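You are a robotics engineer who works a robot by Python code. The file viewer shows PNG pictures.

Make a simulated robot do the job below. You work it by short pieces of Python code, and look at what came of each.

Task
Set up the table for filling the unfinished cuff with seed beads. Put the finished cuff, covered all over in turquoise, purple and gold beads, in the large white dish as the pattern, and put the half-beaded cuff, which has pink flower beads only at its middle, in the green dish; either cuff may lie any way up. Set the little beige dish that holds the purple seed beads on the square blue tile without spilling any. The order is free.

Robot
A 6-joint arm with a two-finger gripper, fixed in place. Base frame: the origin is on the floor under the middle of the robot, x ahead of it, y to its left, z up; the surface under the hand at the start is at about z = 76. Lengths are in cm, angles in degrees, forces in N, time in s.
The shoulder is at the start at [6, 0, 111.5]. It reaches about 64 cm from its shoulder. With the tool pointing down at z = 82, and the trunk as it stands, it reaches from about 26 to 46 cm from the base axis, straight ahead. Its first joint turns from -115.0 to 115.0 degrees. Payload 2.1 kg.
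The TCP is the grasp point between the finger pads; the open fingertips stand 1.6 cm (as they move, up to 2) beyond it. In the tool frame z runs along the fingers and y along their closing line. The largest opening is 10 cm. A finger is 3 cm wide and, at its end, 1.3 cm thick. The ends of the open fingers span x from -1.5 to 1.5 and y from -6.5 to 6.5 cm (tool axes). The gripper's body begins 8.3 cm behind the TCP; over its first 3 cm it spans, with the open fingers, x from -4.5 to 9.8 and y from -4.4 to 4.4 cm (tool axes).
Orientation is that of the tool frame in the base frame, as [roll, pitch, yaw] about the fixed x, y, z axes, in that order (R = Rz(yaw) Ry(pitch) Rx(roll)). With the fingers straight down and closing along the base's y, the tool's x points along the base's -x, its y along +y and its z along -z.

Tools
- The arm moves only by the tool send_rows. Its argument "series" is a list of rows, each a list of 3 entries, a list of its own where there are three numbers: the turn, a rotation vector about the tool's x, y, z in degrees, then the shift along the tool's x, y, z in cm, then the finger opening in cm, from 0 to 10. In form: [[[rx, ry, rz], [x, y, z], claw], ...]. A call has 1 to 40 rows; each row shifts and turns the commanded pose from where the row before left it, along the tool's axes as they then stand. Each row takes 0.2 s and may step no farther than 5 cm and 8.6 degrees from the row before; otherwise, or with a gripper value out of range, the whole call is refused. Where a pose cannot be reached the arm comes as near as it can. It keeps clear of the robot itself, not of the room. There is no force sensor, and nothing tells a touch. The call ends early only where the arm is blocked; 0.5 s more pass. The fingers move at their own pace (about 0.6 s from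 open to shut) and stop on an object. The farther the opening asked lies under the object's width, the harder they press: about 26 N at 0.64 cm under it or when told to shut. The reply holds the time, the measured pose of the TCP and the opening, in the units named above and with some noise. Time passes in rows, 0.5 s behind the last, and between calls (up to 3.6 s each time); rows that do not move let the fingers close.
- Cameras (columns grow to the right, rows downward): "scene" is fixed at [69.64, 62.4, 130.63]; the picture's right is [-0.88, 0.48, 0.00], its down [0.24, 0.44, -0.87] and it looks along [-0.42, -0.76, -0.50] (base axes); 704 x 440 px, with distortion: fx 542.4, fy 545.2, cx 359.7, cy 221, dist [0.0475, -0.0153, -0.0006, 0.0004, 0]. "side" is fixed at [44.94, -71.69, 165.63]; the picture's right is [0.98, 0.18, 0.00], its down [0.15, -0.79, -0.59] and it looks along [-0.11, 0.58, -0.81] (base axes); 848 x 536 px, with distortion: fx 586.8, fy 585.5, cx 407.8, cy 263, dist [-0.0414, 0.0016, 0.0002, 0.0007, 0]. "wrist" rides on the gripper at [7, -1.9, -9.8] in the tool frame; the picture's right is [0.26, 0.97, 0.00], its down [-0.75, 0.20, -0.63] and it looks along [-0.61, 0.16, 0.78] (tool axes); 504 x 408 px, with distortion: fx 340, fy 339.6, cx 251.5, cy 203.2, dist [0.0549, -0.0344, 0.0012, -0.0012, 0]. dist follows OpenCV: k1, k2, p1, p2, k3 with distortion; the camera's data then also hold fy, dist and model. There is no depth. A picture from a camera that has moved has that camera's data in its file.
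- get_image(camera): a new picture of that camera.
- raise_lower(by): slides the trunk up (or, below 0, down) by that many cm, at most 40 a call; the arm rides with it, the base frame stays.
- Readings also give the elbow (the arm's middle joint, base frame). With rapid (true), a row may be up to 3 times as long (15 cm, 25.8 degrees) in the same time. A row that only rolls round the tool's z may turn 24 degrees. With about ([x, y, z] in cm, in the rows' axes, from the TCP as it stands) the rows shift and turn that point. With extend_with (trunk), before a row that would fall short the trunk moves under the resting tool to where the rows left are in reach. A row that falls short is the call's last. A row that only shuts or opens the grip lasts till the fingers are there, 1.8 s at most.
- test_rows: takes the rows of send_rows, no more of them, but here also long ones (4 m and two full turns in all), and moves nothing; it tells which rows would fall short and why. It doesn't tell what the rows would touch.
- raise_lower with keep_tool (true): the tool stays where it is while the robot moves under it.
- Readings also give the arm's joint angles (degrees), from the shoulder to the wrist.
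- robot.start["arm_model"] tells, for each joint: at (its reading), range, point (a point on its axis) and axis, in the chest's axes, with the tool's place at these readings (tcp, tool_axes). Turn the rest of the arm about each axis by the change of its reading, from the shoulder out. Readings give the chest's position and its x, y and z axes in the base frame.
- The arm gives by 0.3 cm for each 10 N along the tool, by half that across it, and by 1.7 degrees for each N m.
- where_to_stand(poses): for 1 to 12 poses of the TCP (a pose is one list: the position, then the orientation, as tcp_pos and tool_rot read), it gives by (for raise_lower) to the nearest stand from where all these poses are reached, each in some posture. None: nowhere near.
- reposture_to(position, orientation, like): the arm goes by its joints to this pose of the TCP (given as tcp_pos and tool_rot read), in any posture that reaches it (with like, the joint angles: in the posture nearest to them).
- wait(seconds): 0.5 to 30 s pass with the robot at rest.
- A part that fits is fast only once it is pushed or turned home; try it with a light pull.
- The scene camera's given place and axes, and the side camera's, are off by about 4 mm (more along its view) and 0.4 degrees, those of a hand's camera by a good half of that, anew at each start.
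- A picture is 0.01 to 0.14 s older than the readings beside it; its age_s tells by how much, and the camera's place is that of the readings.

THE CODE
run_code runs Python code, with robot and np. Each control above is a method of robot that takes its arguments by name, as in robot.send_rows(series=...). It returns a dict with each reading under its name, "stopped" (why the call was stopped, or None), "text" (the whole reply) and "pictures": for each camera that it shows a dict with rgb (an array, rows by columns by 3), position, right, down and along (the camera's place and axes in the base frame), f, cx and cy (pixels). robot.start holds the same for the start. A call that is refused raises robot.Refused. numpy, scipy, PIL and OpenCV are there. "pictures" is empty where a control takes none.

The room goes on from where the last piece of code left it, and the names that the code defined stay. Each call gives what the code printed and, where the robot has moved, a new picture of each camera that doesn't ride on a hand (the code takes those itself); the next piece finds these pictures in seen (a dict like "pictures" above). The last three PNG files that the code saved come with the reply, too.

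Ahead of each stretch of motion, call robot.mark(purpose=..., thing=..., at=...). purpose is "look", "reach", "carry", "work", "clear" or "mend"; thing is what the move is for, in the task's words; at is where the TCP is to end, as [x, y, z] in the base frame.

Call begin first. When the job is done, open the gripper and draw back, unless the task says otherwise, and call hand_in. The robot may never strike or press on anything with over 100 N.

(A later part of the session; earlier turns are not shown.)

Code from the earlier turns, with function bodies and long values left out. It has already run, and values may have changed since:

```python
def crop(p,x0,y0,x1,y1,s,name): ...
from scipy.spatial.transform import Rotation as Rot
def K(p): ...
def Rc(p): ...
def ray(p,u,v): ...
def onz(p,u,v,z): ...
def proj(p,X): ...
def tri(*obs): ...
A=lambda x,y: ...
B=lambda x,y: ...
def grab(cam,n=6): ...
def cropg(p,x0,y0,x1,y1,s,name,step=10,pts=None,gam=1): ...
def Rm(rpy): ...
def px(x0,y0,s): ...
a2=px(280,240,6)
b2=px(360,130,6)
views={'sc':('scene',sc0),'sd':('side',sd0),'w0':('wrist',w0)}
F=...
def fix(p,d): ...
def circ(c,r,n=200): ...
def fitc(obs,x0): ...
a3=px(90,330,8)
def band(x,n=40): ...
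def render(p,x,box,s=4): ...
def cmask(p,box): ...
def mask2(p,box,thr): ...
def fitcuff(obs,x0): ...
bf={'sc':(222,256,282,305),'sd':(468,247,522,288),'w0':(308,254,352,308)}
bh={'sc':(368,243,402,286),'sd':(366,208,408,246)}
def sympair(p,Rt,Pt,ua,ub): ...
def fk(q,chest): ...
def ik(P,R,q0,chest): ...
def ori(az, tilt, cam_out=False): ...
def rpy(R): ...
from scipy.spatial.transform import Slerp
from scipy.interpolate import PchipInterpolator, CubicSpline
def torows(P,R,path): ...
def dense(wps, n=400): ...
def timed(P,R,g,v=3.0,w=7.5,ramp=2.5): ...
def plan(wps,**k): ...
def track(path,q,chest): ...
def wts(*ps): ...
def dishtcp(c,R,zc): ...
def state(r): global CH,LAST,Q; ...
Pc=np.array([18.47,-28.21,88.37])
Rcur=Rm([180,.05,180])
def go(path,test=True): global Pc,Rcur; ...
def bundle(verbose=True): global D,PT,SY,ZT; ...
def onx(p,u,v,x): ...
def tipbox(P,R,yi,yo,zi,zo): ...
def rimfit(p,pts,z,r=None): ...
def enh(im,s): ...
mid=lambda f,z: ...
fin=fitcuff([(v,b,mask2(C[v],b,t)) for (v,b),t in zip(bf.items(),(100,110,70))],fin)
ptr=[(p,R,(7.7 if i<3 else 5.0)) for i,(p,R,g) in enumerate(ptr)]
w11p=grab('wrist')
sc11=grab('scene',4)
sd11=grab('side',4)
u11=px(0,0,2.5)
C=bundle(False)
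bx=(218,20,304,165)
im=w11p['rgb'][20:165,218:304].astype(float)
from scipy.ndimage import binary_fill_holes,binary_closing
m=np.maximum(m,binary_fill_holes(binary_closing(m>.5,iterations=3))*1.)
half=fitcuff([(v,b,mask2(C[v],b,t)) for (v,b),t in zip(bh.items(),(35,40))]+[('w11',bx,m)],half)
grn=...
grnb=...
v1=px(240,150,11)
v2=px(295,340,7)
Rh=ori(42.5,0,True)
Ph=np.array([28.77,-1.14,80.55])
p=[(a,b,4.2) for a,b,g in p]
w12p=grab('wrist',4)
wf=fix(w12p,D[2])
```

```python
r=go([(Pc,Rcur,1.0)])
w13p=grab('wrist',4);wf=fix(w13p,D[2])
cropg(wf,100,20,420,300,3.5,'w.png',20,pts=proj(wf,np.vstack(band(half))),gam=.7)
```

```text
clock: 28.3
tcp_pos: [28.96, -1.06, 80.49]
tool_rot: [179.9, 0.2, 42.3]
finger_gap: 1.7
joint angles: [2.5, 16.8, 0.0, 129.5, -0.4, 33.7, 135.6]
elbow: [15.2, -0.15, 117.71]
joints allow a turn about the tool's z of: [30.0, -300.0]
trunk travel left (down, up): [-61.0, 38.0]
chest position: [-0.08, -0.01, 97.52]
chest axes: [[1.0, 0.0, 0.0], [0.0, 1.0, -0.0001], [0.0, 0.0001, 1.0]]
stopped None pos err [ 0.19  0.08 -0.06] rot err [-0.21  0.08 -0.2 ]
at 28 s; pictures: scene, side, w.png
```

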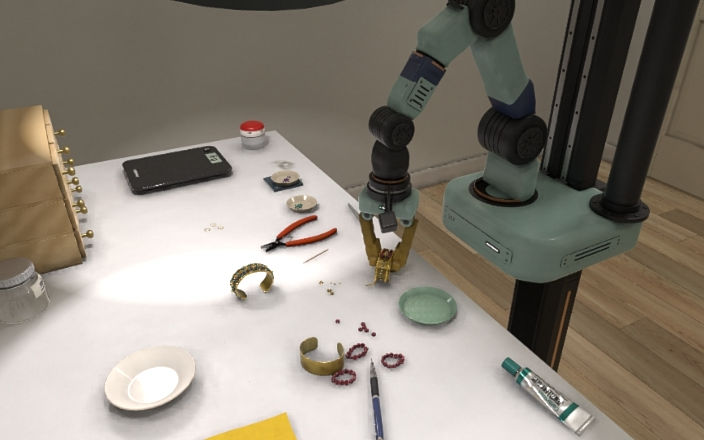

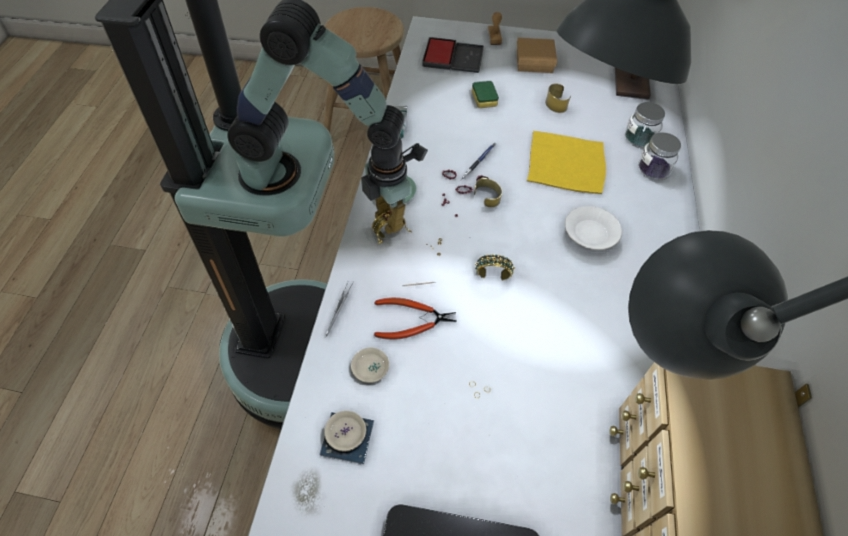

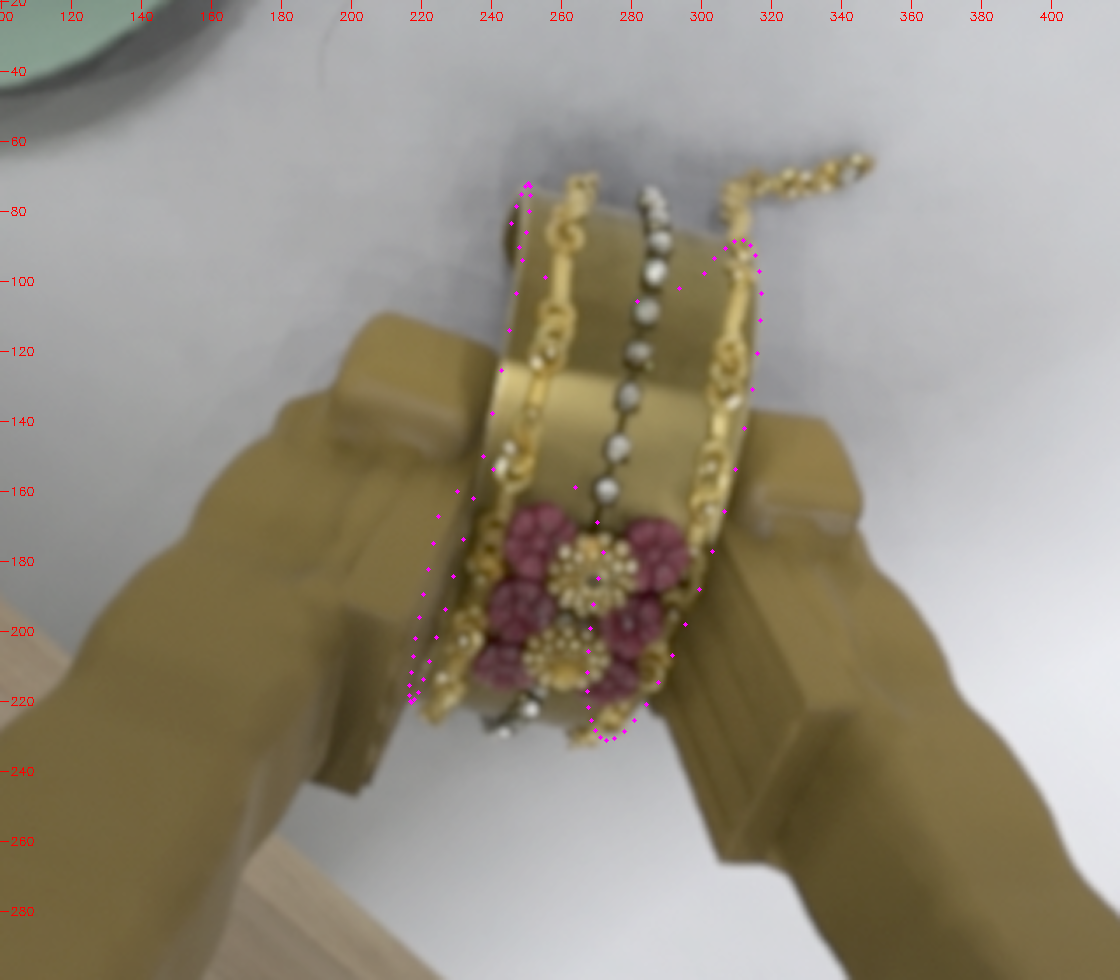

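```python
Pc_h=Pc.copy();Pm_h=np.array(LAST['tcp_pos']);Rm_h=Rm(LAST['tool_rot'])
yaw=46;Rg=ori(yaw,0,True);e=Rg[:,0];n=np.array([-e[1],e[0],0])
cg=np.array([27.74,9.35,0])-(.35*e-1.0*n)
Pg=np.r_[cg[:2]+(Pc[:2]-half[:2]),Pc[2]+.27];print(cg,Pg)
robot.mark(purpose='carry',thing='half-beaded cuff',at=[round(float(v),1) for v in Pg])
mid=lambda f,z:np.r_[(Pc+(Pg-Pc)*f)[:2],z]
wps=[(Pc,Rcur,1),(mid(.03,82.3),Rcur,1),(mid(.5,83.6),ori(44,0,True),1),(mid(.97,82.4),Rg,1),(Pg+[0,0,.6],Rg,1)]
p=plan(wps,v=2,ramp=2.5)+[(Pg+[0,0,h],Rg,1) for h in(.33,.12,0)]
print(track(p,Q,CH)[:,[0,1,2,9,10]])
r=go(p)
w14p=grab('wrist',4);wf=fix(w14p,D[2])
cropg(wf,100,20,420,300,3.5,'w.png',20,pts=proj(wf,np.vstack([circ(grn[:3],grn[3],60),circ(grnb[:3],grnb[3],60)])),gam=.7)
cropg(grab('scene',3),370,230,480,335,9,'a.png',gam=.8)
```

```text
[26.78  9.79  0.  ] [26.79  9.77 80.82]
[[ 28.77  -1.13  80.92 134.73   0.  ]
 [ 28.73  -0.93  82.   135.21   0.  ]
 [ 28.49   0.39  82.95 138.02   0.  ]
 [ 28.17   2.14  83.38 142.09   0.  ]
 [ 27.85   3.93  83.59 146.32   0.  ]
 [ 27.52   5.73  83.5  150.42   0.  ]
 [ 27.2    7.5   83.17 154.42   0.  ]
 [ 26.9    9.12  82.64 157.83   0.  ]
 [ 26.79   9.73  81.78 159.03   0.  ]
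 [ 26.79   9.77  81.42 159.14   0.  ]
 [ 26.79   9.77  81.15 159.14   0.  ]
 [ 26.79   9.77  80.94 159.14   0.  ]
 [ 26.79   9.77  80.82 159.14   0.  ]]
clock: 31.2
tcp_pos: [26.76, 9.83, 80.82]
tool_rot: [180.0, 0.2, 46.1]
finger_gap: 1.7
joint angles: [-25.3, 16.4, 0.0, 128.8, -0.2, 34.9, 159.3]
elbow: [14.31, 3.59, 117.7]
joints allow a turn about the tool's z of: [10.0, -330.0]
trunk travel left (down, up): [-61.0, 38.0]
chest position: [-0.07, -0.0, 97.52]
chest axes: [[1.0, 0.0, -0.0002], [0.0, 1.0, -0.0002], [0.0002, 0.0002, 1.0]]
stopped None pos err [-0.03  0.06  0.  ] rot err [-0.14  0.14  0.1 ]
at 32 s; pictures: scene, side, w.png, a.png
```

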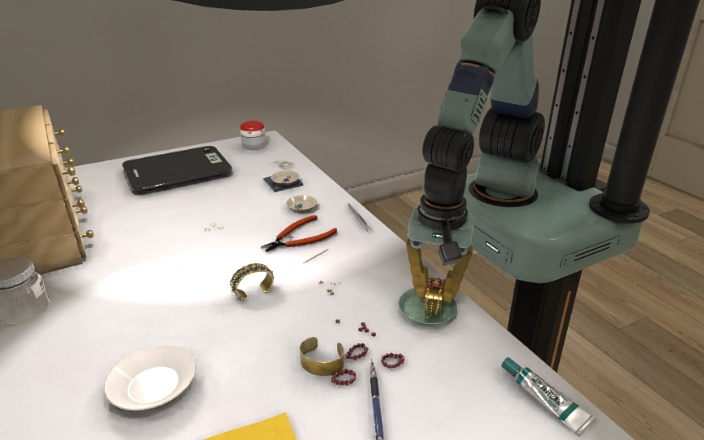

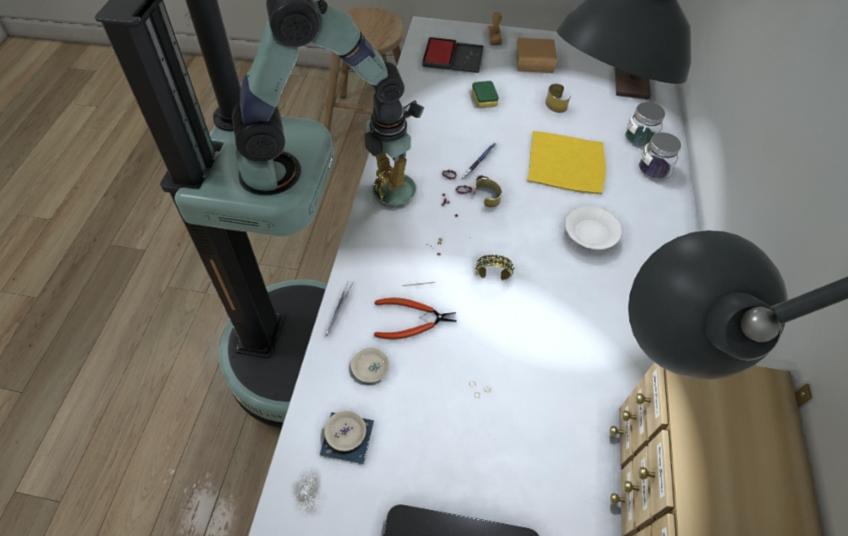

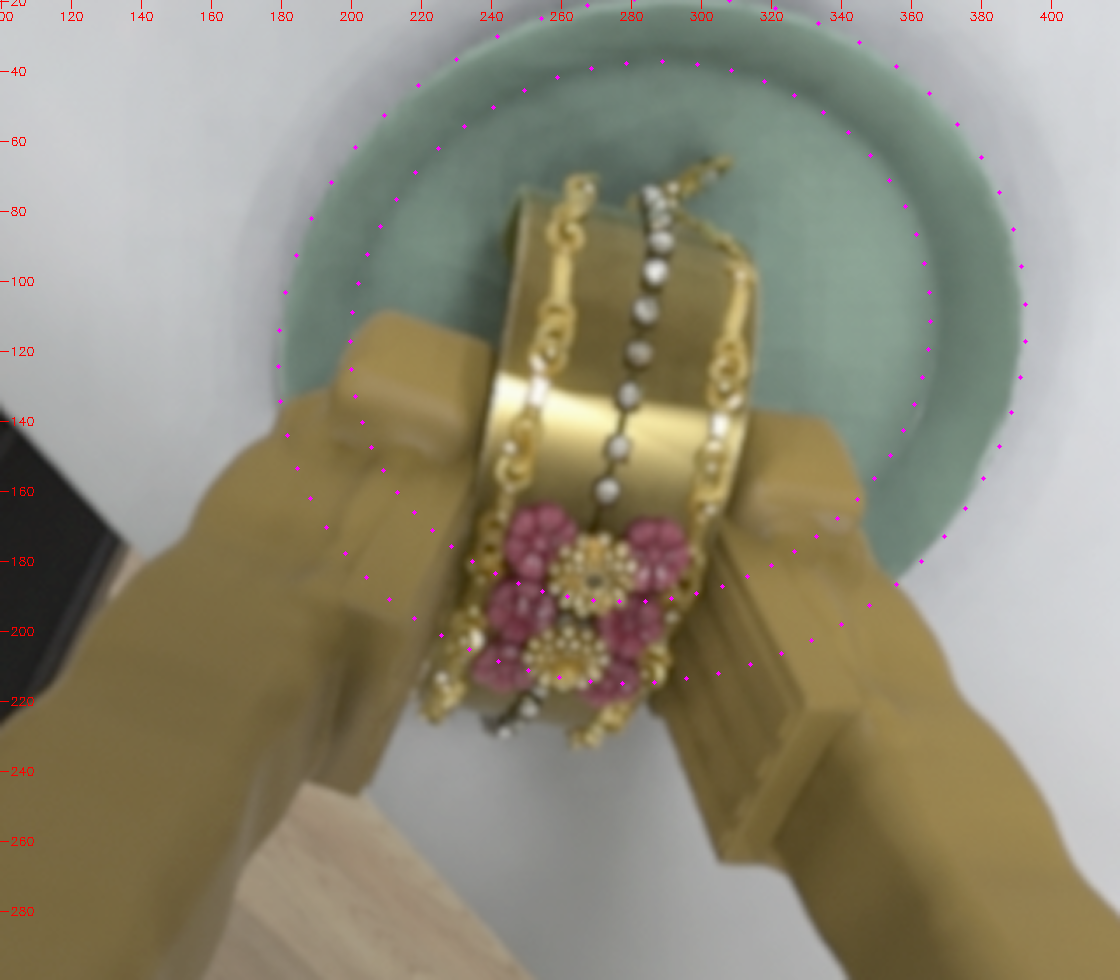

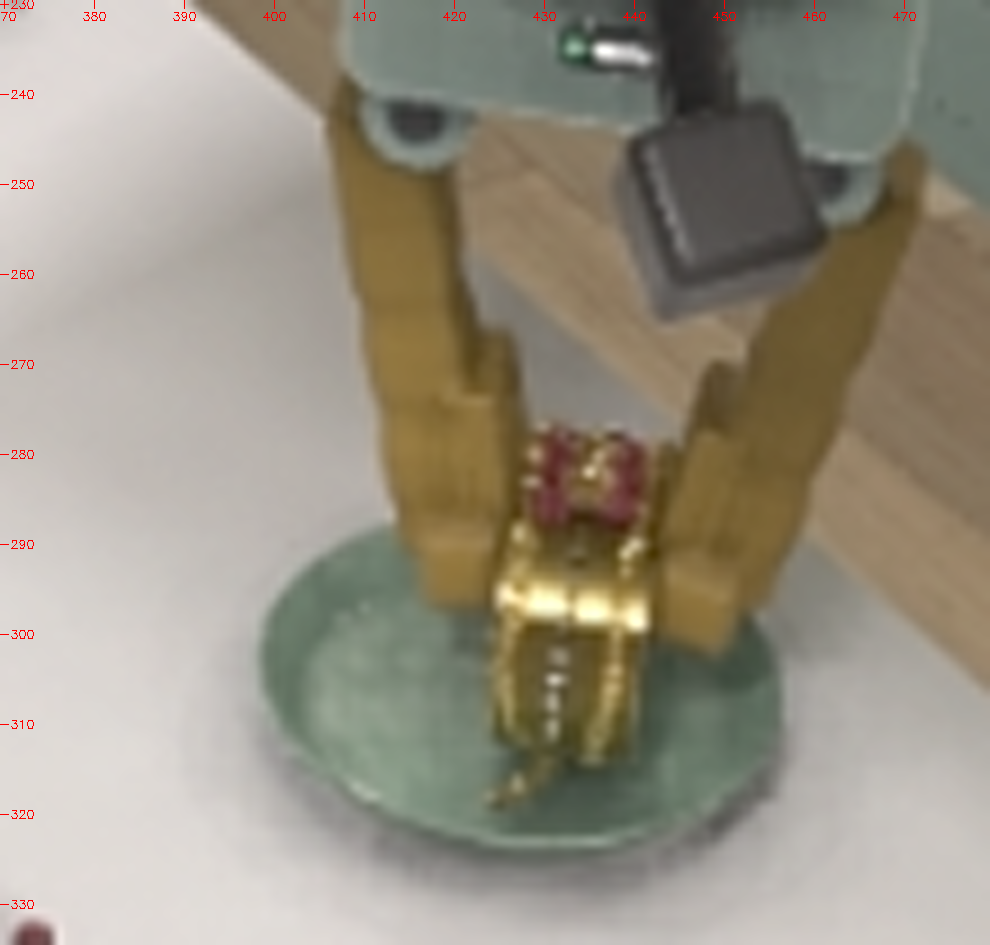

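```python
ua=px(100,20,3.5);sa=px(340,200,7);sb=px(370,230,9)
print('on table',tri((fix(w13p,D[2]),*ua(866,162)),(C['sc'],*sa(186,597))))
print('in dish',tri((fix(w14p,D[2]),*ua(724,163)),(C['sc'],*sb(494,800))))
C['w14']=fix(w14p,D[2])
fitc({'sc':[a2(*q) for q in[(745,402),(1027,422),(870,325)]],'sd':[b2(*q) for q in[(100,368),(315,365),(208,288)]],'w14':[ua(*q) for q in[(660,62),(935,320),(460,135),(850,135)]]},[27,9,76.5,3.6])
cropg(grab('side',4),360,150,430,220,12,'a.png',gam=.7)
```

```text
on table (array([33.09, -0.43, 76.23]), [0.06605897993802456, 0.06605897993802295])
in dish (array([29.71, 11.46, 76.6 ]), [0.044998049765883105, 0.044998049765885104])
[27.74  9.41 76.23  3.67] 0.07
at 32 s; pictures: a.png
```

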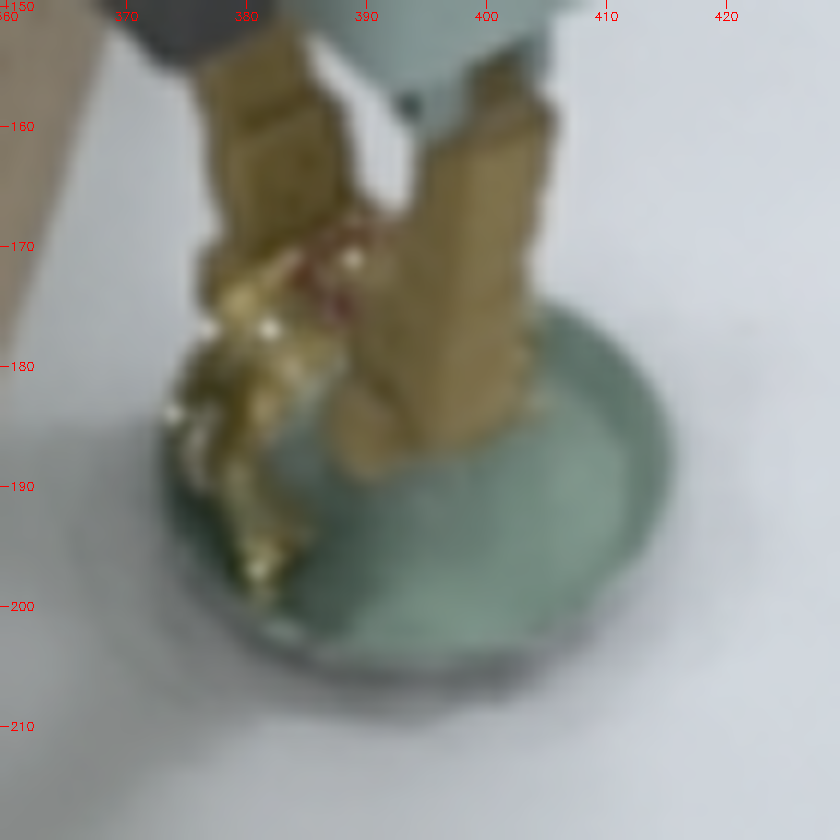

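```python
fin=fitcuff([(v,b,mask2(C[v],b,t)) for (v,b),t in zip(bf.items(),(100,110,70))],fin)
wht=fitc({'sc':[a3(*q) for q in[(118,465),(843,300),(600,122),(360,645),(300,205),(700,525)]],'sd':[B(*q)[1:] for q in[(766,228),(935,240),(845,168),(858,298)]]},[67,5,78,5])
THF=64
def fingrasp(fin,th=THF):
    R=ori(fin[2],th,True);e=np.array([np.cos(np.radians(fin[2])),np.sin(np.radians(fin[2])),0])
    a,b=fin[3]-.23,fin[4]-.2;zc=ZT+fin[4]*np.cos(np.radians(fin[6]));s,c=np.sin(np.radians(th)),np.cos(np.radians(th));dn=np.hypot(a*s,b*c)
    return np.array([fin[0],fin[1],zc])+e*(-a*a*s/dn)+np.array([0,0,b*b*c/dn])+R@[.3,0,.2],R
Pf,Rf=fingrasp(fin);Pfp=Pf+[-2.5,-.15,4.5]
qb,e=ik(Pfp,Rf,np.array([22,40,125,150,55,8.]),CH);qg,e2=ik(Pf,Rf,qb,CH);print(Pf,qb,e,qg,e2)
qa,e=ik(Pc+[0,0,4.6],Rcur,Q,CH);print(qa)
def jpath(qs,ss,n=300):
    t=np.linspace(ss[0],ss[-1],n);qq=PchipInterpolator(ss,np.array(qs))(t);o=[fk(q,CH) for q in qq]
    return np.array([a[0] for a in o]),np.array([a[1] for a in o]),qq
qm=(qa+qb)/2;qm[4]=24;qm[1]-=3
P_,R_,qq=jpath([qa,qm,qb],[0,.5,1])
for i in range(0,300,20): print(P_[i],R_[i][:,2],qq[i],fk(qq[i],CH)[2])
```

```text
[49.89 -7.84  3.31  3.23  2.53  2.06 27.03 -1.7 ] 132.4559950906256
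[67.84  5.16 78.4   5.44] 0.16
[47.4  -7.98 79.19] [ 25.74  37.8  134.77 148.86  57.57   4.27] 4.2708717273853836e-07 [ 22.77  51.7  123.84 152.86  60.01   2.26] 5.60065601007409e-07
[-25.12   8.15 123.97   0.    47.89 159.13]
[26.79  9.77 85.42] [-0.  0. -1.] [-25.12   8.15 123.97   0.    47.89 159.13] [ 26.79   9.78 107.42]
[28.19 11.57 84.93] [ 0.04  0.14 -0.99] [-21.72   9.39 124.69   9.96  41.44 148.77] [ 27.39   8.54 106.71]
[29.86 12.57 84.69] [ 0.09  0.24 -0.97] [-18.32  10.76 125.41  19.92  36.12 138.41] [ 27.91   7.27 105.95]
[31.58 12.81 84.5 ] [ 0.15  0.31 -0.94] [-14.92  12.23 126.13  29.87  31.86 128.05] [ 28.35   5.97 105.15]
[33.21 12.44 84.25] [ 0.21  0.35 -0.91] [-11.51  13.81 126.86  39.83  28.6  117.69] [ 28.69   4.63 104.32]
[34.65 11.6  83.91] [ 0.26  0.38 -0.89] [ -8.11  15.48 127.58  49.79  26.26 107.34] [ 28.94   3.28 103.45]
[35.86 10.45 83.46] [ 0.31  0.39 -0.87] [ -4.71  17.24 128.3   59.75  24.78  96.98] [ 29.07   1.91 102.56]
[36.88  9.12 82.95] [ 0.35  0.39 -0.85] [ -1.31  19.08 129.02  69.7   24.08  86.62] [ 29.1    0.53 101.65]
[37.73  7.71 82.41] [ 0.4   0.39 -0.83] [  2.09  20.99 129.75  79.66  24.19  76.26] [ 29.01  -0.84 100.71]
[38.48  6.4  81.94] [ 0.44  0.39 -0.81] [  5.5   23.04 130.47  89.62  25.56  65.9 ] [28.81 -2.2  99.74]
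[39.31  5.15 81.64] [ 0.49  0.39 -0.78] [  8.9   25.23 131.19  99.57  28.2   55.54] [28.5  -3.53 98.72]
[40.36  3.75 81.57] [ 0.56  0.39 -0.73] [ 12.3   27.55 131.91 109.53  32.03  45.18] [28.06 -4.82 97.67]
[41.65  1.93 81.77] [ 0.64  0.36 -0.67] [ 15.7   29.99 132.64 119.49  37.    34.83] [27.5  -6.06 96.59]
[43.05 -0.59 82.22] [ 0.74  0.3  -0.6 ] [ 19.1   32.54 133.36 129.45  43.03  24.47] [26.82 -7.23 95.5 ]
[44.27 -4.01 82.89] [ 0.83  0.2  -0.52] [ 22.51  35.19 134.08 139.4   50.05  14.11] [26.02 -8.32 94.39]
at 32 s; pictures: none, as the robot has not moved
```

```python
def smoothR(R,k=25):
    q=Rot.from_matrix(R);v=(Rot.from_matrix(R[0]).inv()*q).as_rotvec()
    from scipy.ndimage import gaussian_filter1d
    ext=np.vstack([2*v[0]-v[1:4*k][::-1],v,2*v[-1]-v[-4*k:-1][::-1]]);s=gaussian_filter1d(ext,k,axis=0)[4*k-1:4*k-1+len(v)]
    return (Rot.from_matrix(R[0])*Rot.from_rotvec(s)).as_matrix()
def tiltto(zv,Rref):
    zv=np.array(zv)/np.linalg.norm(zv);ax=np.cross(Rref[:,2],zv);an=np.arccos(np.clip(Rref[:,2]@zv,-1,1))
    return Rot.from_rotvec(ax/np.linalg.norm(ax)*an).as_matrix()@Rref
sl=Slerp([0,1],Rot.from_matrix([Rcur,Rf]))
G=4.4
wps=[(Pc,Rcur,G),(Pc+[0,0,3.2],Rcur,G),(np.array([29.3,8.8,86.0]),tiltto([.12,.13,-.98],sl(.12).as_matrix()),G),
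     (np.array([36.3,2.5,86.8]),tiltto([.46,.28,-.84],sl(.46).as_matrix()),G),(np.array([42.3,-5.3,85.6]),tiltto([.77,.18,-.61],sl(.8).as_matrix()),G),(Pfp,Rf,G)]
P_,R_,g_=dense(wps);R2=smoothR(R_,10)
pfl=timed(P_,R2,g_,v=3.2,w=6.5,ramp=2.5);pfl[-1]=(Pfp,Rf,G)
np.set_printoptions(linewidth=160)
print(track(pfl,Q,CH));print([np.degrees(Rot.from_matrix(Rcur.T@p[1]).magnitude()).round(1) for p in pfl])
print(robot.test_rows(series=torows(Pc,Rcur,pfl))['text'])
# the rest of the job, from the same start
Rw=ori(17,THF,True);ew=np.array([np.cos(np.radians(17)),np.sin(np.radians(17)),0]);Pw=np.r_[wht[:2],Pf[2]+.8]-2.5*ew
prest=plan([(Pfp,Rf,G),(Pf,Rf,G)],v=2)+plan([(Pf,Rf,1),(Pf+[.3,0,2.5],Rf,1),((Pf+Pw)/2+[0,0,4.5],ori(14,THF,True),1),(Pw+[-.3,-.1,2.8],Rw,1),(Pw,Rw,1)],v=3)
print(track(pfl+prest,Q,CH)[len(pfl):])
print(robot.test_rows(series=torows(Pc,Rcur,pfl+prest))['text'],len(pfl+prest))
```

```text
[[ 26.79   9.77  81.43   4.4  -25.12  15.13 128.24  -0.    36.64 159.13   0.    23.78]
 [ 26.79   9.77  83.26   4.4  -25.11  11.67 126.57   0.02  41.74 159.11   0.    24.29]
 [ 27.53   9.52  85.12   4.4  -21.85   6.37 127.63   3.13  41.88 155.55   0.    23.97]
 [ 29.28   8.81  85.99   4.4  -16.17   4.19 128.43   8.23  38.68 148.53   0.    23.72]
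 [ 30.83   7.78  86.32   4.4  -10.81   2.7  130.83  14.23  33.46 140.89   0.    22.99]
 [ 32.62   6.23  86.57   4.4   -4.09   2.52 132.52  23.95  28.9  128.49   0.    22.46]
 [ 34.48   4.41  86.73   4.4    3.15   3.78 133.4   38.44  25.92 111.04   0.    22.18]
 [ 36.22   2.59  86.8    4.4    9.68   5.98 134.04  56.15  24.75  91.02   0.    21.98]
 [ 37.82   0.7   86.71   4.4   14.53   8.58 134.93  74.92  24.11  71.21   0.    21.7 ]
 [ 39.38  -1.39  86.45   4.4   19.    12.26 135.32  93.89  25.87  51.42   0.    21.57]
 [ 40.83  -3.41  86.08   4.4   22.76  16.78 135.31 109.94  30.07  35.03   0.    21.58]
 [ 42.13  -5.09  85.66   4.4   25.24  21.65 135.32 122.85  35.88  22.77   0.    21.58]
 [ 43.26  -6.4   85.12   4.4   26.24  26.84 135.43 133.85  42.73  13.75   0.    21.54]
 [ 44.21  -7.44  84.39   4.4   26.33  32.56 135.23 142.57  50.44   7.66   0.    21.61]
 [ 44.74  -7.98  83.87   4.4   25.94  36.47 134.91 147.36  55.75   4.98   0.    21.71]
 [ 44.9   -8.13  83.69   4.4   25.74  37.8  134.77 148.86  57.57   4.27   0.    21.75]]
[np.float64(0.0), np.float64(0.0), np.float64(5.1), np.float64(11.2), np.float64(17.3), np.float64(23.5), np.float64(29.6), np.float64(35.7), np.float64(41.6), np.float64(47.4), np.float64(53.3), np.float64(59.3), np.float64(65.2), np.float64(70.9), np.float64(74.5), np.float64(75.7)]
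every row is in reach
[[ 45.04  -8.12  83.43   4.4   25.55  38.63 134.22 149.15  57.8    4.07   0.    21.93]
 [ 45.47  -8.1   82.66   4.4   25.    41.09 132.52 149.97  58.42   3.55   0.    22.46]
 [ 46.15  -8.06  81.44   4.4   24.18  44.91 129.65 151.12  59.21   2.92   0.    23.35]
 [ 46.83  -8.02  80.22   4.4   23.39  48.63 126.58 152.12  59.75   2.49   0.    24.29]
 [ 47.26  -7.99  79.44   4.4   22.92  50.93 124.54 152.68  59.96   2.31   0.    24.91]
 [ 47.4   -7.98  79.19   4.4   22.77  51.7  123.84 152.86  60.01   2.26   0.    25.11]
 [ 47.41  -7.98  79.77   1.    22.75  50.17 124.45 152.63  59.19   2.75   0.    24.93]
 [ 47.64  -7.98  81.48   1.    22.54  45.79 125.45 151.86  56.2    4.58   0.    24.63]
 [ 49.51  -6.8   82.83   1.    20.97  44.13 120.36 147.03  50.6    9.32   0.    26.14]
 [ 51.78  -5.15  83.48   1.    17.6   44.96 113.9  145.38  45.75  13.18   0.    27.98]
 [ 54.08  -3.47  83.9    1.    14.45  46.94 106.5  143.23  41.11  17.33   0.    29.98]
 [ 56.41  -1.79  84.09   1.    11.84  50.16  97.68 139.1   36.71  22.81   0.    32.19]
 [ 58.75  -0.12  84.     1.     8.66  54.2   88.47 137.61  31.9   27.06   0.    34.31]
 [ 61.1    1.54  83.8    1.     5.82  59.26  77.61 133.92  26.74  33.23   0.    36.51]
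 [ 63.43   3.19  83.45   1.     3.36  65.87  63.97 124.72  21.28  44.6    0.    38.82]
 [ 65.28   4.38  82.28   1.     1.98  74.99  47.66 107.04  17.81  63.59   0.    40.85]
 [ 65.44   4.43  80.56   1.     1.9   79.51  43.11 107.02  17.73  63.66   0.    41.27]
 [ 65.45   4.43  79.99   1.     1.89  80.94  41.74 107.21  17.74  63.46   0.    41.39]]
every row is in reach 34
at 32 s; pictures: scene, side
```

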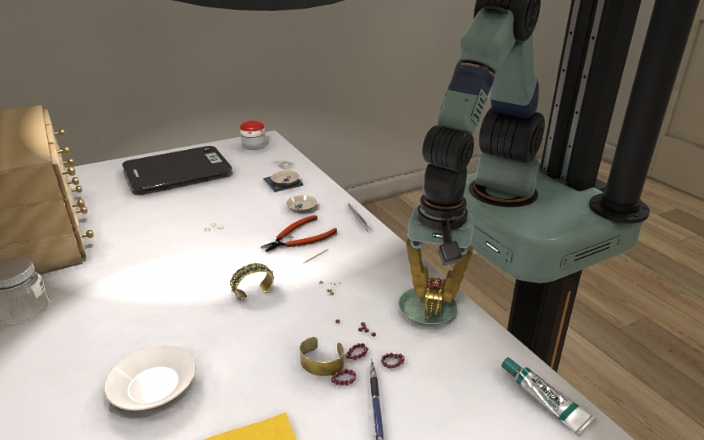

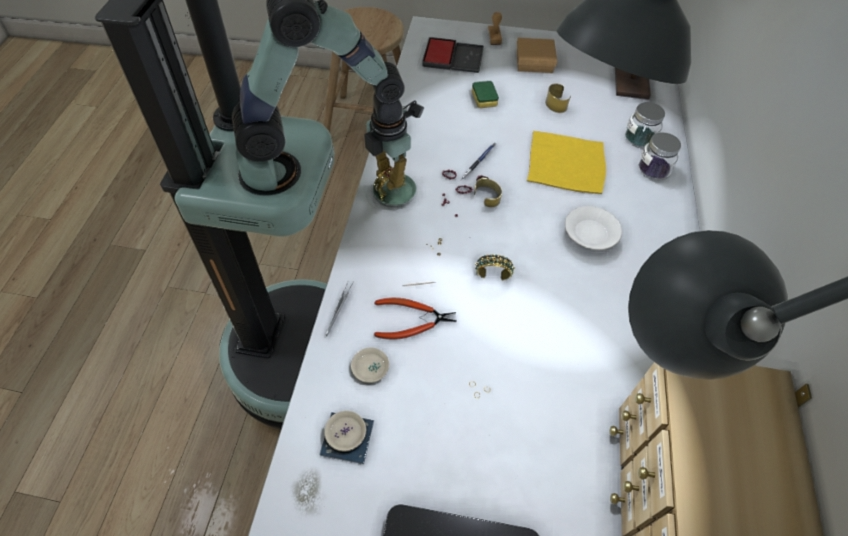

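```python
robot.mark(purpose='clear',thing='half-beaded cuff',at=[round(float(v),1) for v in Pc+[0,0,3.2]])
r=go([(Pc,Rcur,G)])
w15p=grab('wrist',4)
cropg(w15p,100,20,420,300,3.5,'w.png',20,gam=.7)
```

```text
clock: 32.9
tcp_pos: [26.74, 9.81, 80.82]
tool_rot: [180.0, 0.1, 46.1]
finger_gap: 4.39
joint angles: [-25.3, 16.3, 0.0, 128.9, -0.3, 34.8, 159.3]
elbow: [14.55, 3.98, 117.8]
joints allow a turn about the tool's z of: [10.0, -330.0]
trunk travel left (down, up): [-61.0, 38.0]
chest position: [-0.08, -0.0, 97.52]
chest axes: [[1.0, 0.0, 0.0], [0.0, 1.0, -0.0002], [0.0, 0.0002, 1.0]]
stopped None pos err [-0.05  0.04  0.  ] rot err [-0.07  0.07  0.1 ]
at 33 s; pictures: scene, side, w.png
```

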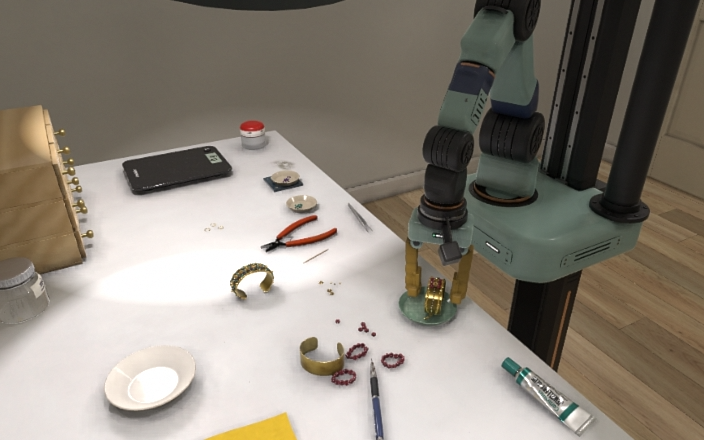

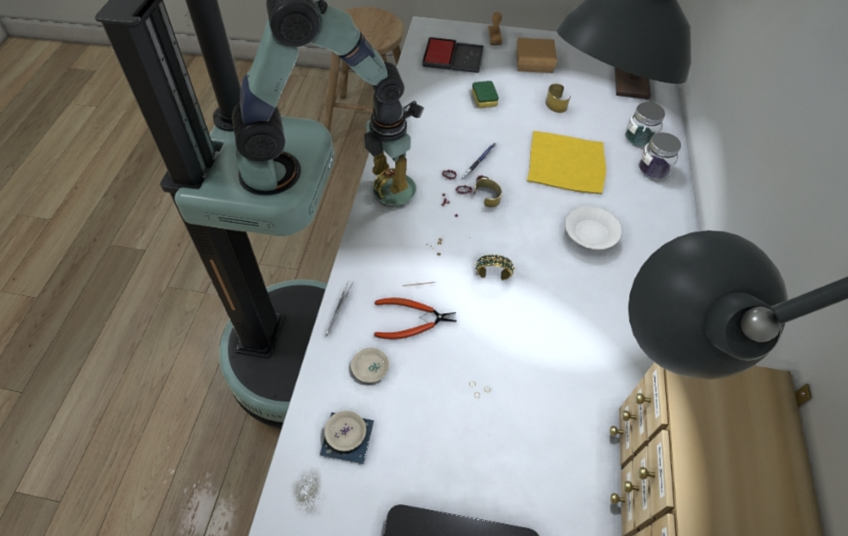

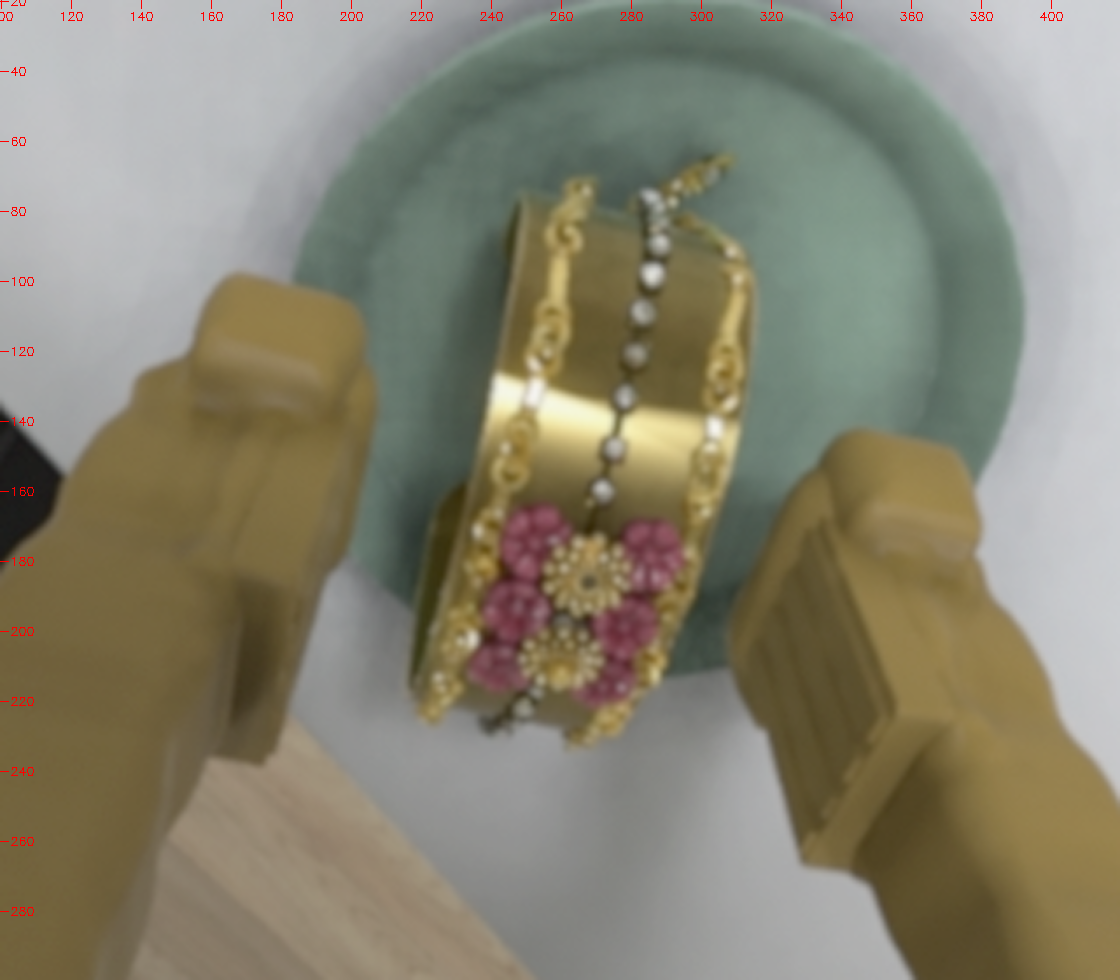

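```python
robot.mark(purpose='reach',thing='finished cuff',at=[round(float(v),1) for v in Pf])
r=go(pfl)
w16p=grab('wrist');wf=fix(w16p,D[2])
cropg(wf,0,0,504,408,2.5,'w.png',20,pts=proj(wf,np.vstack(band(fin)+(circ(wht[:3],wht[3],40),))),gam=.8)
```

```text
clock: 36.5
tcp_pos: [44.77, -8.23, 83.7]
tool_rot: [-179.9, -63.8, 3.4]
finger_gap: 4.39
joint angles: [26.2, 38.0, 0.0, 134.6, 148.1, 57.5, 4.4]
elbow: [20.31, -6.89, 112.66]
joints allow a turn about the tool's z of: [160.0, -170.0]
trunk travel left (down, up): [-61.0, 38.0]
chest position: [-0.08, -0.01, 97.52]
chest axes: [[1.0, 0.0, -0.0001], [0.0, 1.0, -0.0001], [0.0001, 0.0001, 1.0]]
stopped None pos err [-0.13 -0.1   0.01] rot err [0.03 0.2  0.18]
at 37 s; pictures: scene, side, w.png
```

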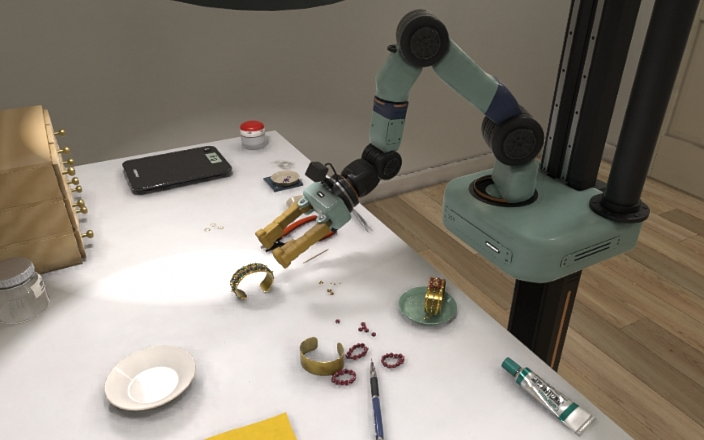

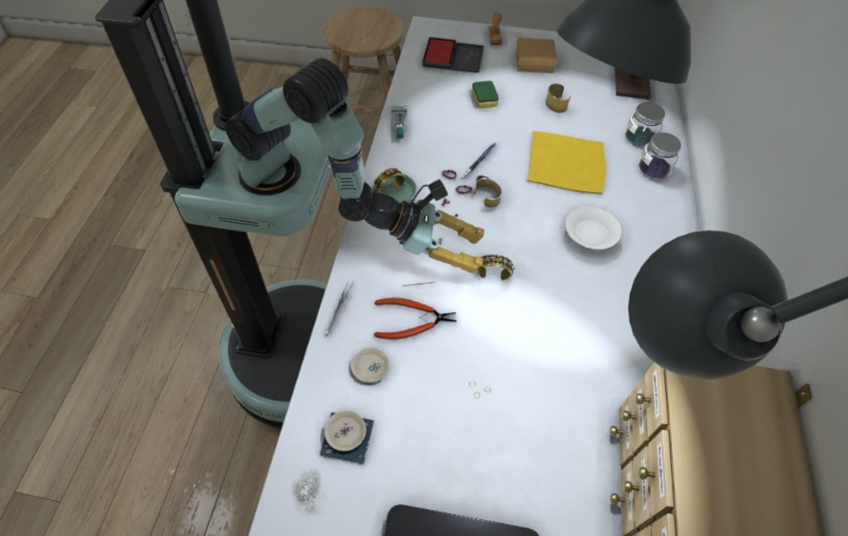

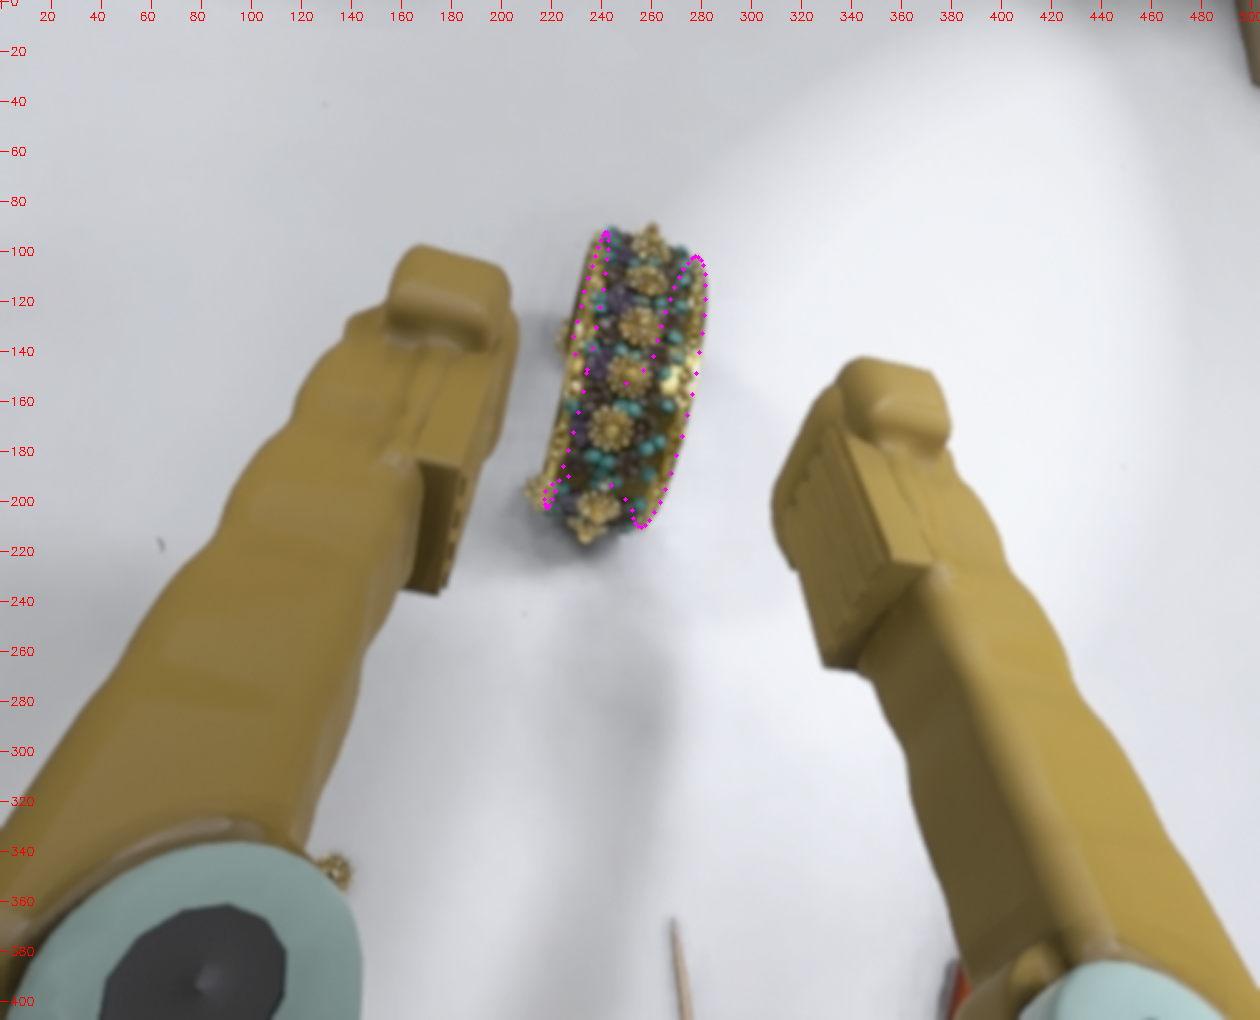

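```python
views['w16']=('wrist',w16p)
F['needa'][1]['w16']=u11(673,918);F['gold1'][1]['w16']=u11(333,872)
C=bundle(False)
bx=(204,82,290,222);im=w16p['rgb'][82:222,204:290].astype(float)
m=np.clip(((im.max(-1)-im.min(-1))/(im.max(-1)+10)-.14)/.15,0,1)
m=np.maximum(m,binary_fill_holes(binary_closing(m>.5,iterations=3))*1.);m[:,:5]=0
fin=fitcuff([(v,b,mask2(C[v],b,t)) for (v,b),t in zip(bf.items(),(100,110,70))]+[('w16',bx,m)],fin)
e=np.array([np.cos(np.radians(fin[2])),np.sin(np.radians(fin[2])),0]);n=np.array([-e[1],e[0],0])
def loc(X): d=X-[fin[0],fin[1],0];return np.array([d@e,d@n,d[2]])
for nm,o in [('near',[(C['w16'],215,196),(C['sc'],272,271.5),(C['sd'],475.7,264)]),('far',[(C['w16'],226,134),(C['sc'],232,290.5),(C['sd'],513.5,267.3)])]:
    X,er=tri(*o);print(nm,loc(X),er)
cropg(C['w16'],195,75,305,230,7,'w.png',20,pts=proj(C['w16'],np.vstack(band(fin))),gam=.7)
cropg(C['sc'],220,252,285,308,16,'a.png',gam=.8)
cropg(C['sd'],465,245,525,290,16,'b.png',gam=.8)
```

```text
D [[ 0.12 -0.34  0.29  0.63 -0.45  0.03]
 [ 0.23  0.1  -0.17  0.35 -0.27 -0.06]
 [-0.31 -0.07  0.38 -0.21  0.16  0.01]] 
sig [0.02 0.07 0.06 0.11 0.09 0.08] 
ZT 75.91 +- 0.1 cost 33.436245030991685 pt sigma [0.08 0.05 0.1 ] SY [[ 1.    4.3  -2.16]
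 [ 1.02  3.77 -2.07]] 
e [[-0.   -0.01  0.01  0.01  0.01 -0.03]
 [ 0.   -0.01  0.01 -0.02 -0.01 -0.  ]
 [ 0.04  0.03 -0.02  0.03 -0.04  0.02]
 [-0.01  0.04  0.03  0.    0.    0.01]
 [-0.03 -0.09 -0.   -0.07  0.02  0.01]
 [ 0.01  0.02 -0.    0.02  0.   -0.02]
 [-0.01 -0.02  0.   -0.02  0.02  0.01]
 [ 0.    0.01 -0.01  0.01  0.    0.01]]
{}
[49.89 -7.65  2.13  3.27  2.47  2.32 25.24 -3.04] 681.0315913690911
near [-3.39  0.38 78.67] [0.6530926821769092, 0.41012695546987127, 0.4968026463149408]
far [ 3.02  0.69 77.3 ] [1.3585198603591135, 0.9630102978496196, 0.6021532357435329]
at 37 s; pictures: w.png, a.png, b.png
```

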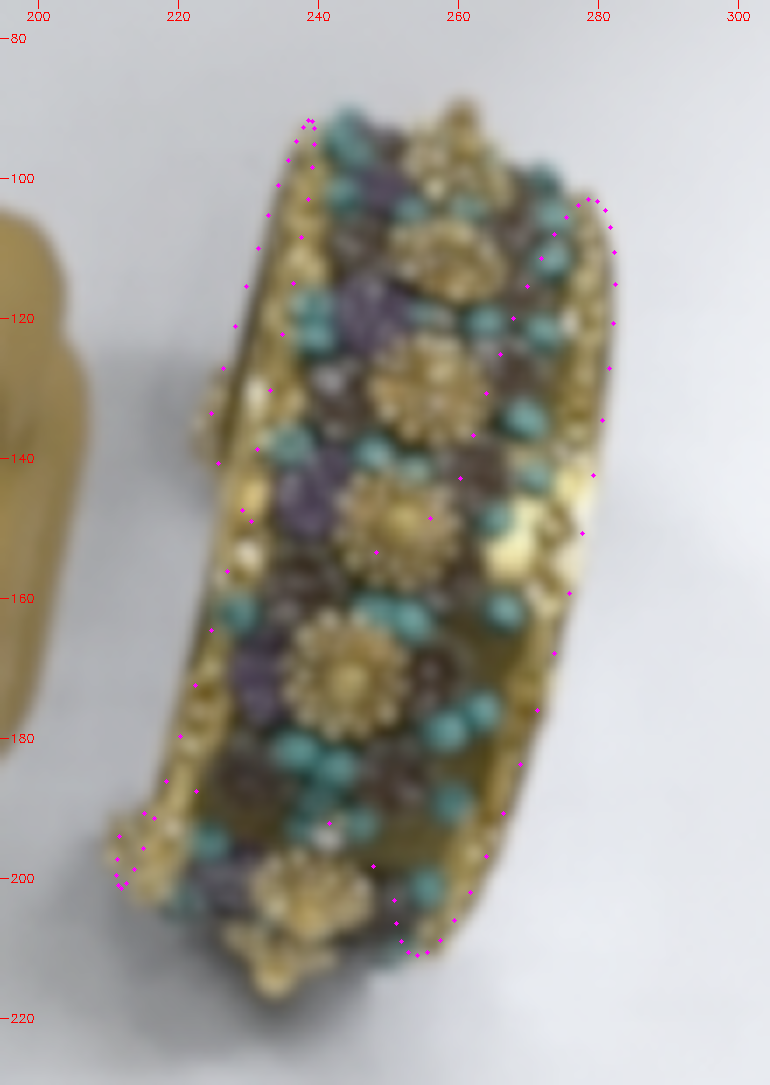

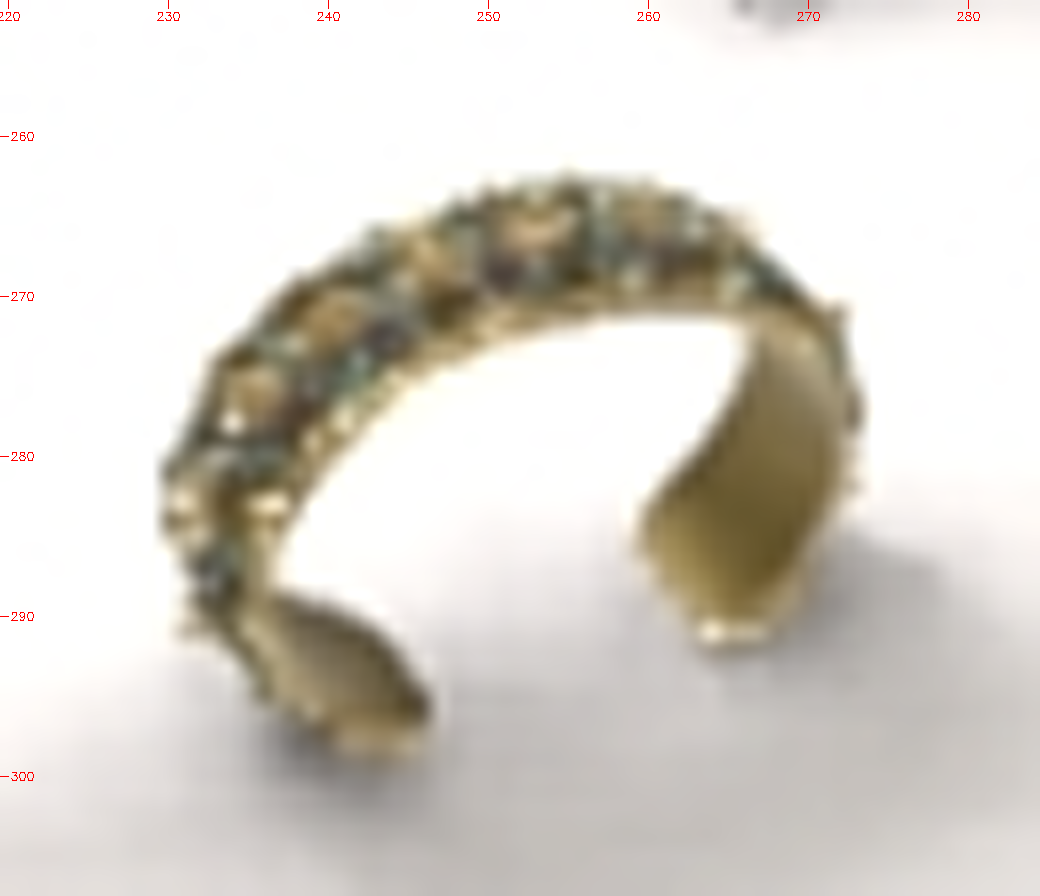

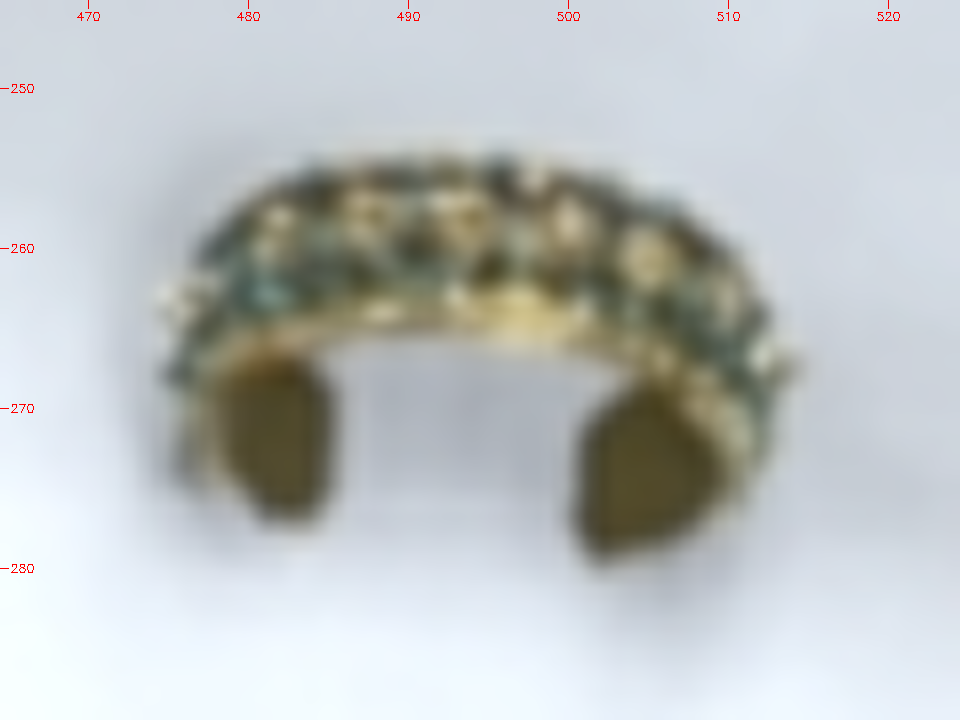

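```python
for nm,o in [('near',[(C['w16'],215,196),(C['sc'],265.5,291)]),('far',[(C['w16'],226,134),(C['sc'],243,298)])]:
    X,er=tri(*o);print(nm,loc(X),er)
u16=px(195,75,7);s16=px(220,252,16);d16=px(465,245,16)
fl=[((345,675),(645,212),(278,225)),((397,525),(533,228),(368,212)),((428,390),(428,258),(458,217)),((446,260),(325,320),(565,220)),((458,165),(252,395),(648,255))]
for a,b,c in fl:
    X,er=tri((C['w16'],*u16(*a)),(C['sc'],*s16(*b)),(C['sd'],*d16(*c)));print('flower',X,loc(X),np.round(er,2))
# band edges: intersect the rays with the band's surface
def onband(p,uv,a=3.02,b=2.28):
    o,d=ray(p,*uv);zc=ZT+fin[4]*np.cos(np.radians(fin[6]));o2=loc(o)-[0,0,zc];d2=np.array([d@e,d@n,d[2]])
    A_=(d2[0]/a)**2+(d2[2]/b)**2;B_=2*(o2[0]*d2[0]/a**2+o2[2]*d2[2]/b**2);C_=(o2[0]/a)**2+(o2[2]/b)**2-1
    t=(-B_-np.sqrt(max(B_*B_-4*A_*C_,0)))/2/A_;return loc(o+t*d)
print('left',[onband(C['w16'],u16(*q)) for q in[(272,215),(236,400),(205,590),(172,745)]])
print('right',[onband(C['w16'],u16(*q)) for q in[(616,290),(592,500),(545,690),(490,865)]])
```

```text
near [-1.87  0.79 75.96] [0.21621731926914894, 0.21621731926915314]
far [ 2.16  1.01 76.38] [0.07758876301230427, 0.07758876301231495]
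flower [47.68 -7.94 80.37] [-2.22 -0.21 80.37] [0.42 0.68 0.32]
flower [48.75 -7.93 80.65] [-1.15 -0.24 80.65] [0.36 0.74 0.46]
flower [49.82 -7.89 80.72] [-0.08 -0.24 80.72] [0.31 0.76 0.53]
flower [51.02 -7.7  80.6 ] [ 1.12 -0.1  80.6 ] [0.26 0.7  0.56]
flower [52.01 -7.62 80.19] [ 2.12 -0.06 80.19] [0.11 0.54 0.53]
left [array([ 1.03,  1.13, 80.29]), array([-0.69,  1.12, 80.37]), array([-1.94,  1.04, 79.89]), array([-2.74,  1.  , 79.1 ])]
right [array([ 1.27, -1.47, 80.21]), array([-0.74, -1.46, 80.36]), array([-2.03, -1.43, 79.84]), array([-2.91, -1.43, 78.76])]
at 37 s; pictures: none, as the robot has not moved
```

```python
Rf=ori(2.9,THF,True);Pf=np.array([47.45,-7.95,79.25]);off=np.array([-.08,-.07,0])
robot.mark(purpose='reach',thing='finished cuff',at=[round(float(v),1) for v in Pf])
p=plan([(Pc,Rcur,G),(Pf-off,Rf,G)],v=1.7,ramp=2.5)
r=go(p+[(Pf-off,Rf,G),(Pf-off,Rf,1.1),(Pf-off,Rf,1.1)])
w17p=grab('wrist',4);wf=fix(w17p,D[2])
cropg(wf,100,20,420,300,3.5,'w.png',20,pts=proj(wf,np.vstack(band(fin))),gam=.7)
cropg(grab('scene',3),215,210,345,320,9,'a.png',gam=.8)
```

```text
clock: 39.4
tcp_pos: [47.54, -7.97, 79.17]
tool_rot: [-179.8, -63.9, 2.8]
finger_gap: 1.86
joint angles: [22.7, 51.9, 0.0, 123.7, 153.1, 59.9, 2.4]
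elbow: [23.44, -7.23, 108.69]
joints allow a turn about the tool's z of: [170.0, -170.0]
trunk travel left (down, up): [-61.0, 38.0]
chest position: [-0.08, -0.01, 97.52]
chest axes: [[1.0, 0.0, 0.0], [0.0, 1.0, -0.0001], [0.0, 0.0001, 1.0]]
stopped None pos err [ 0.01 -0.09 -0.08] rot err [0.08 0.1  0.08]
at 39 s; pictures: scene, side, w.png, a.png
```

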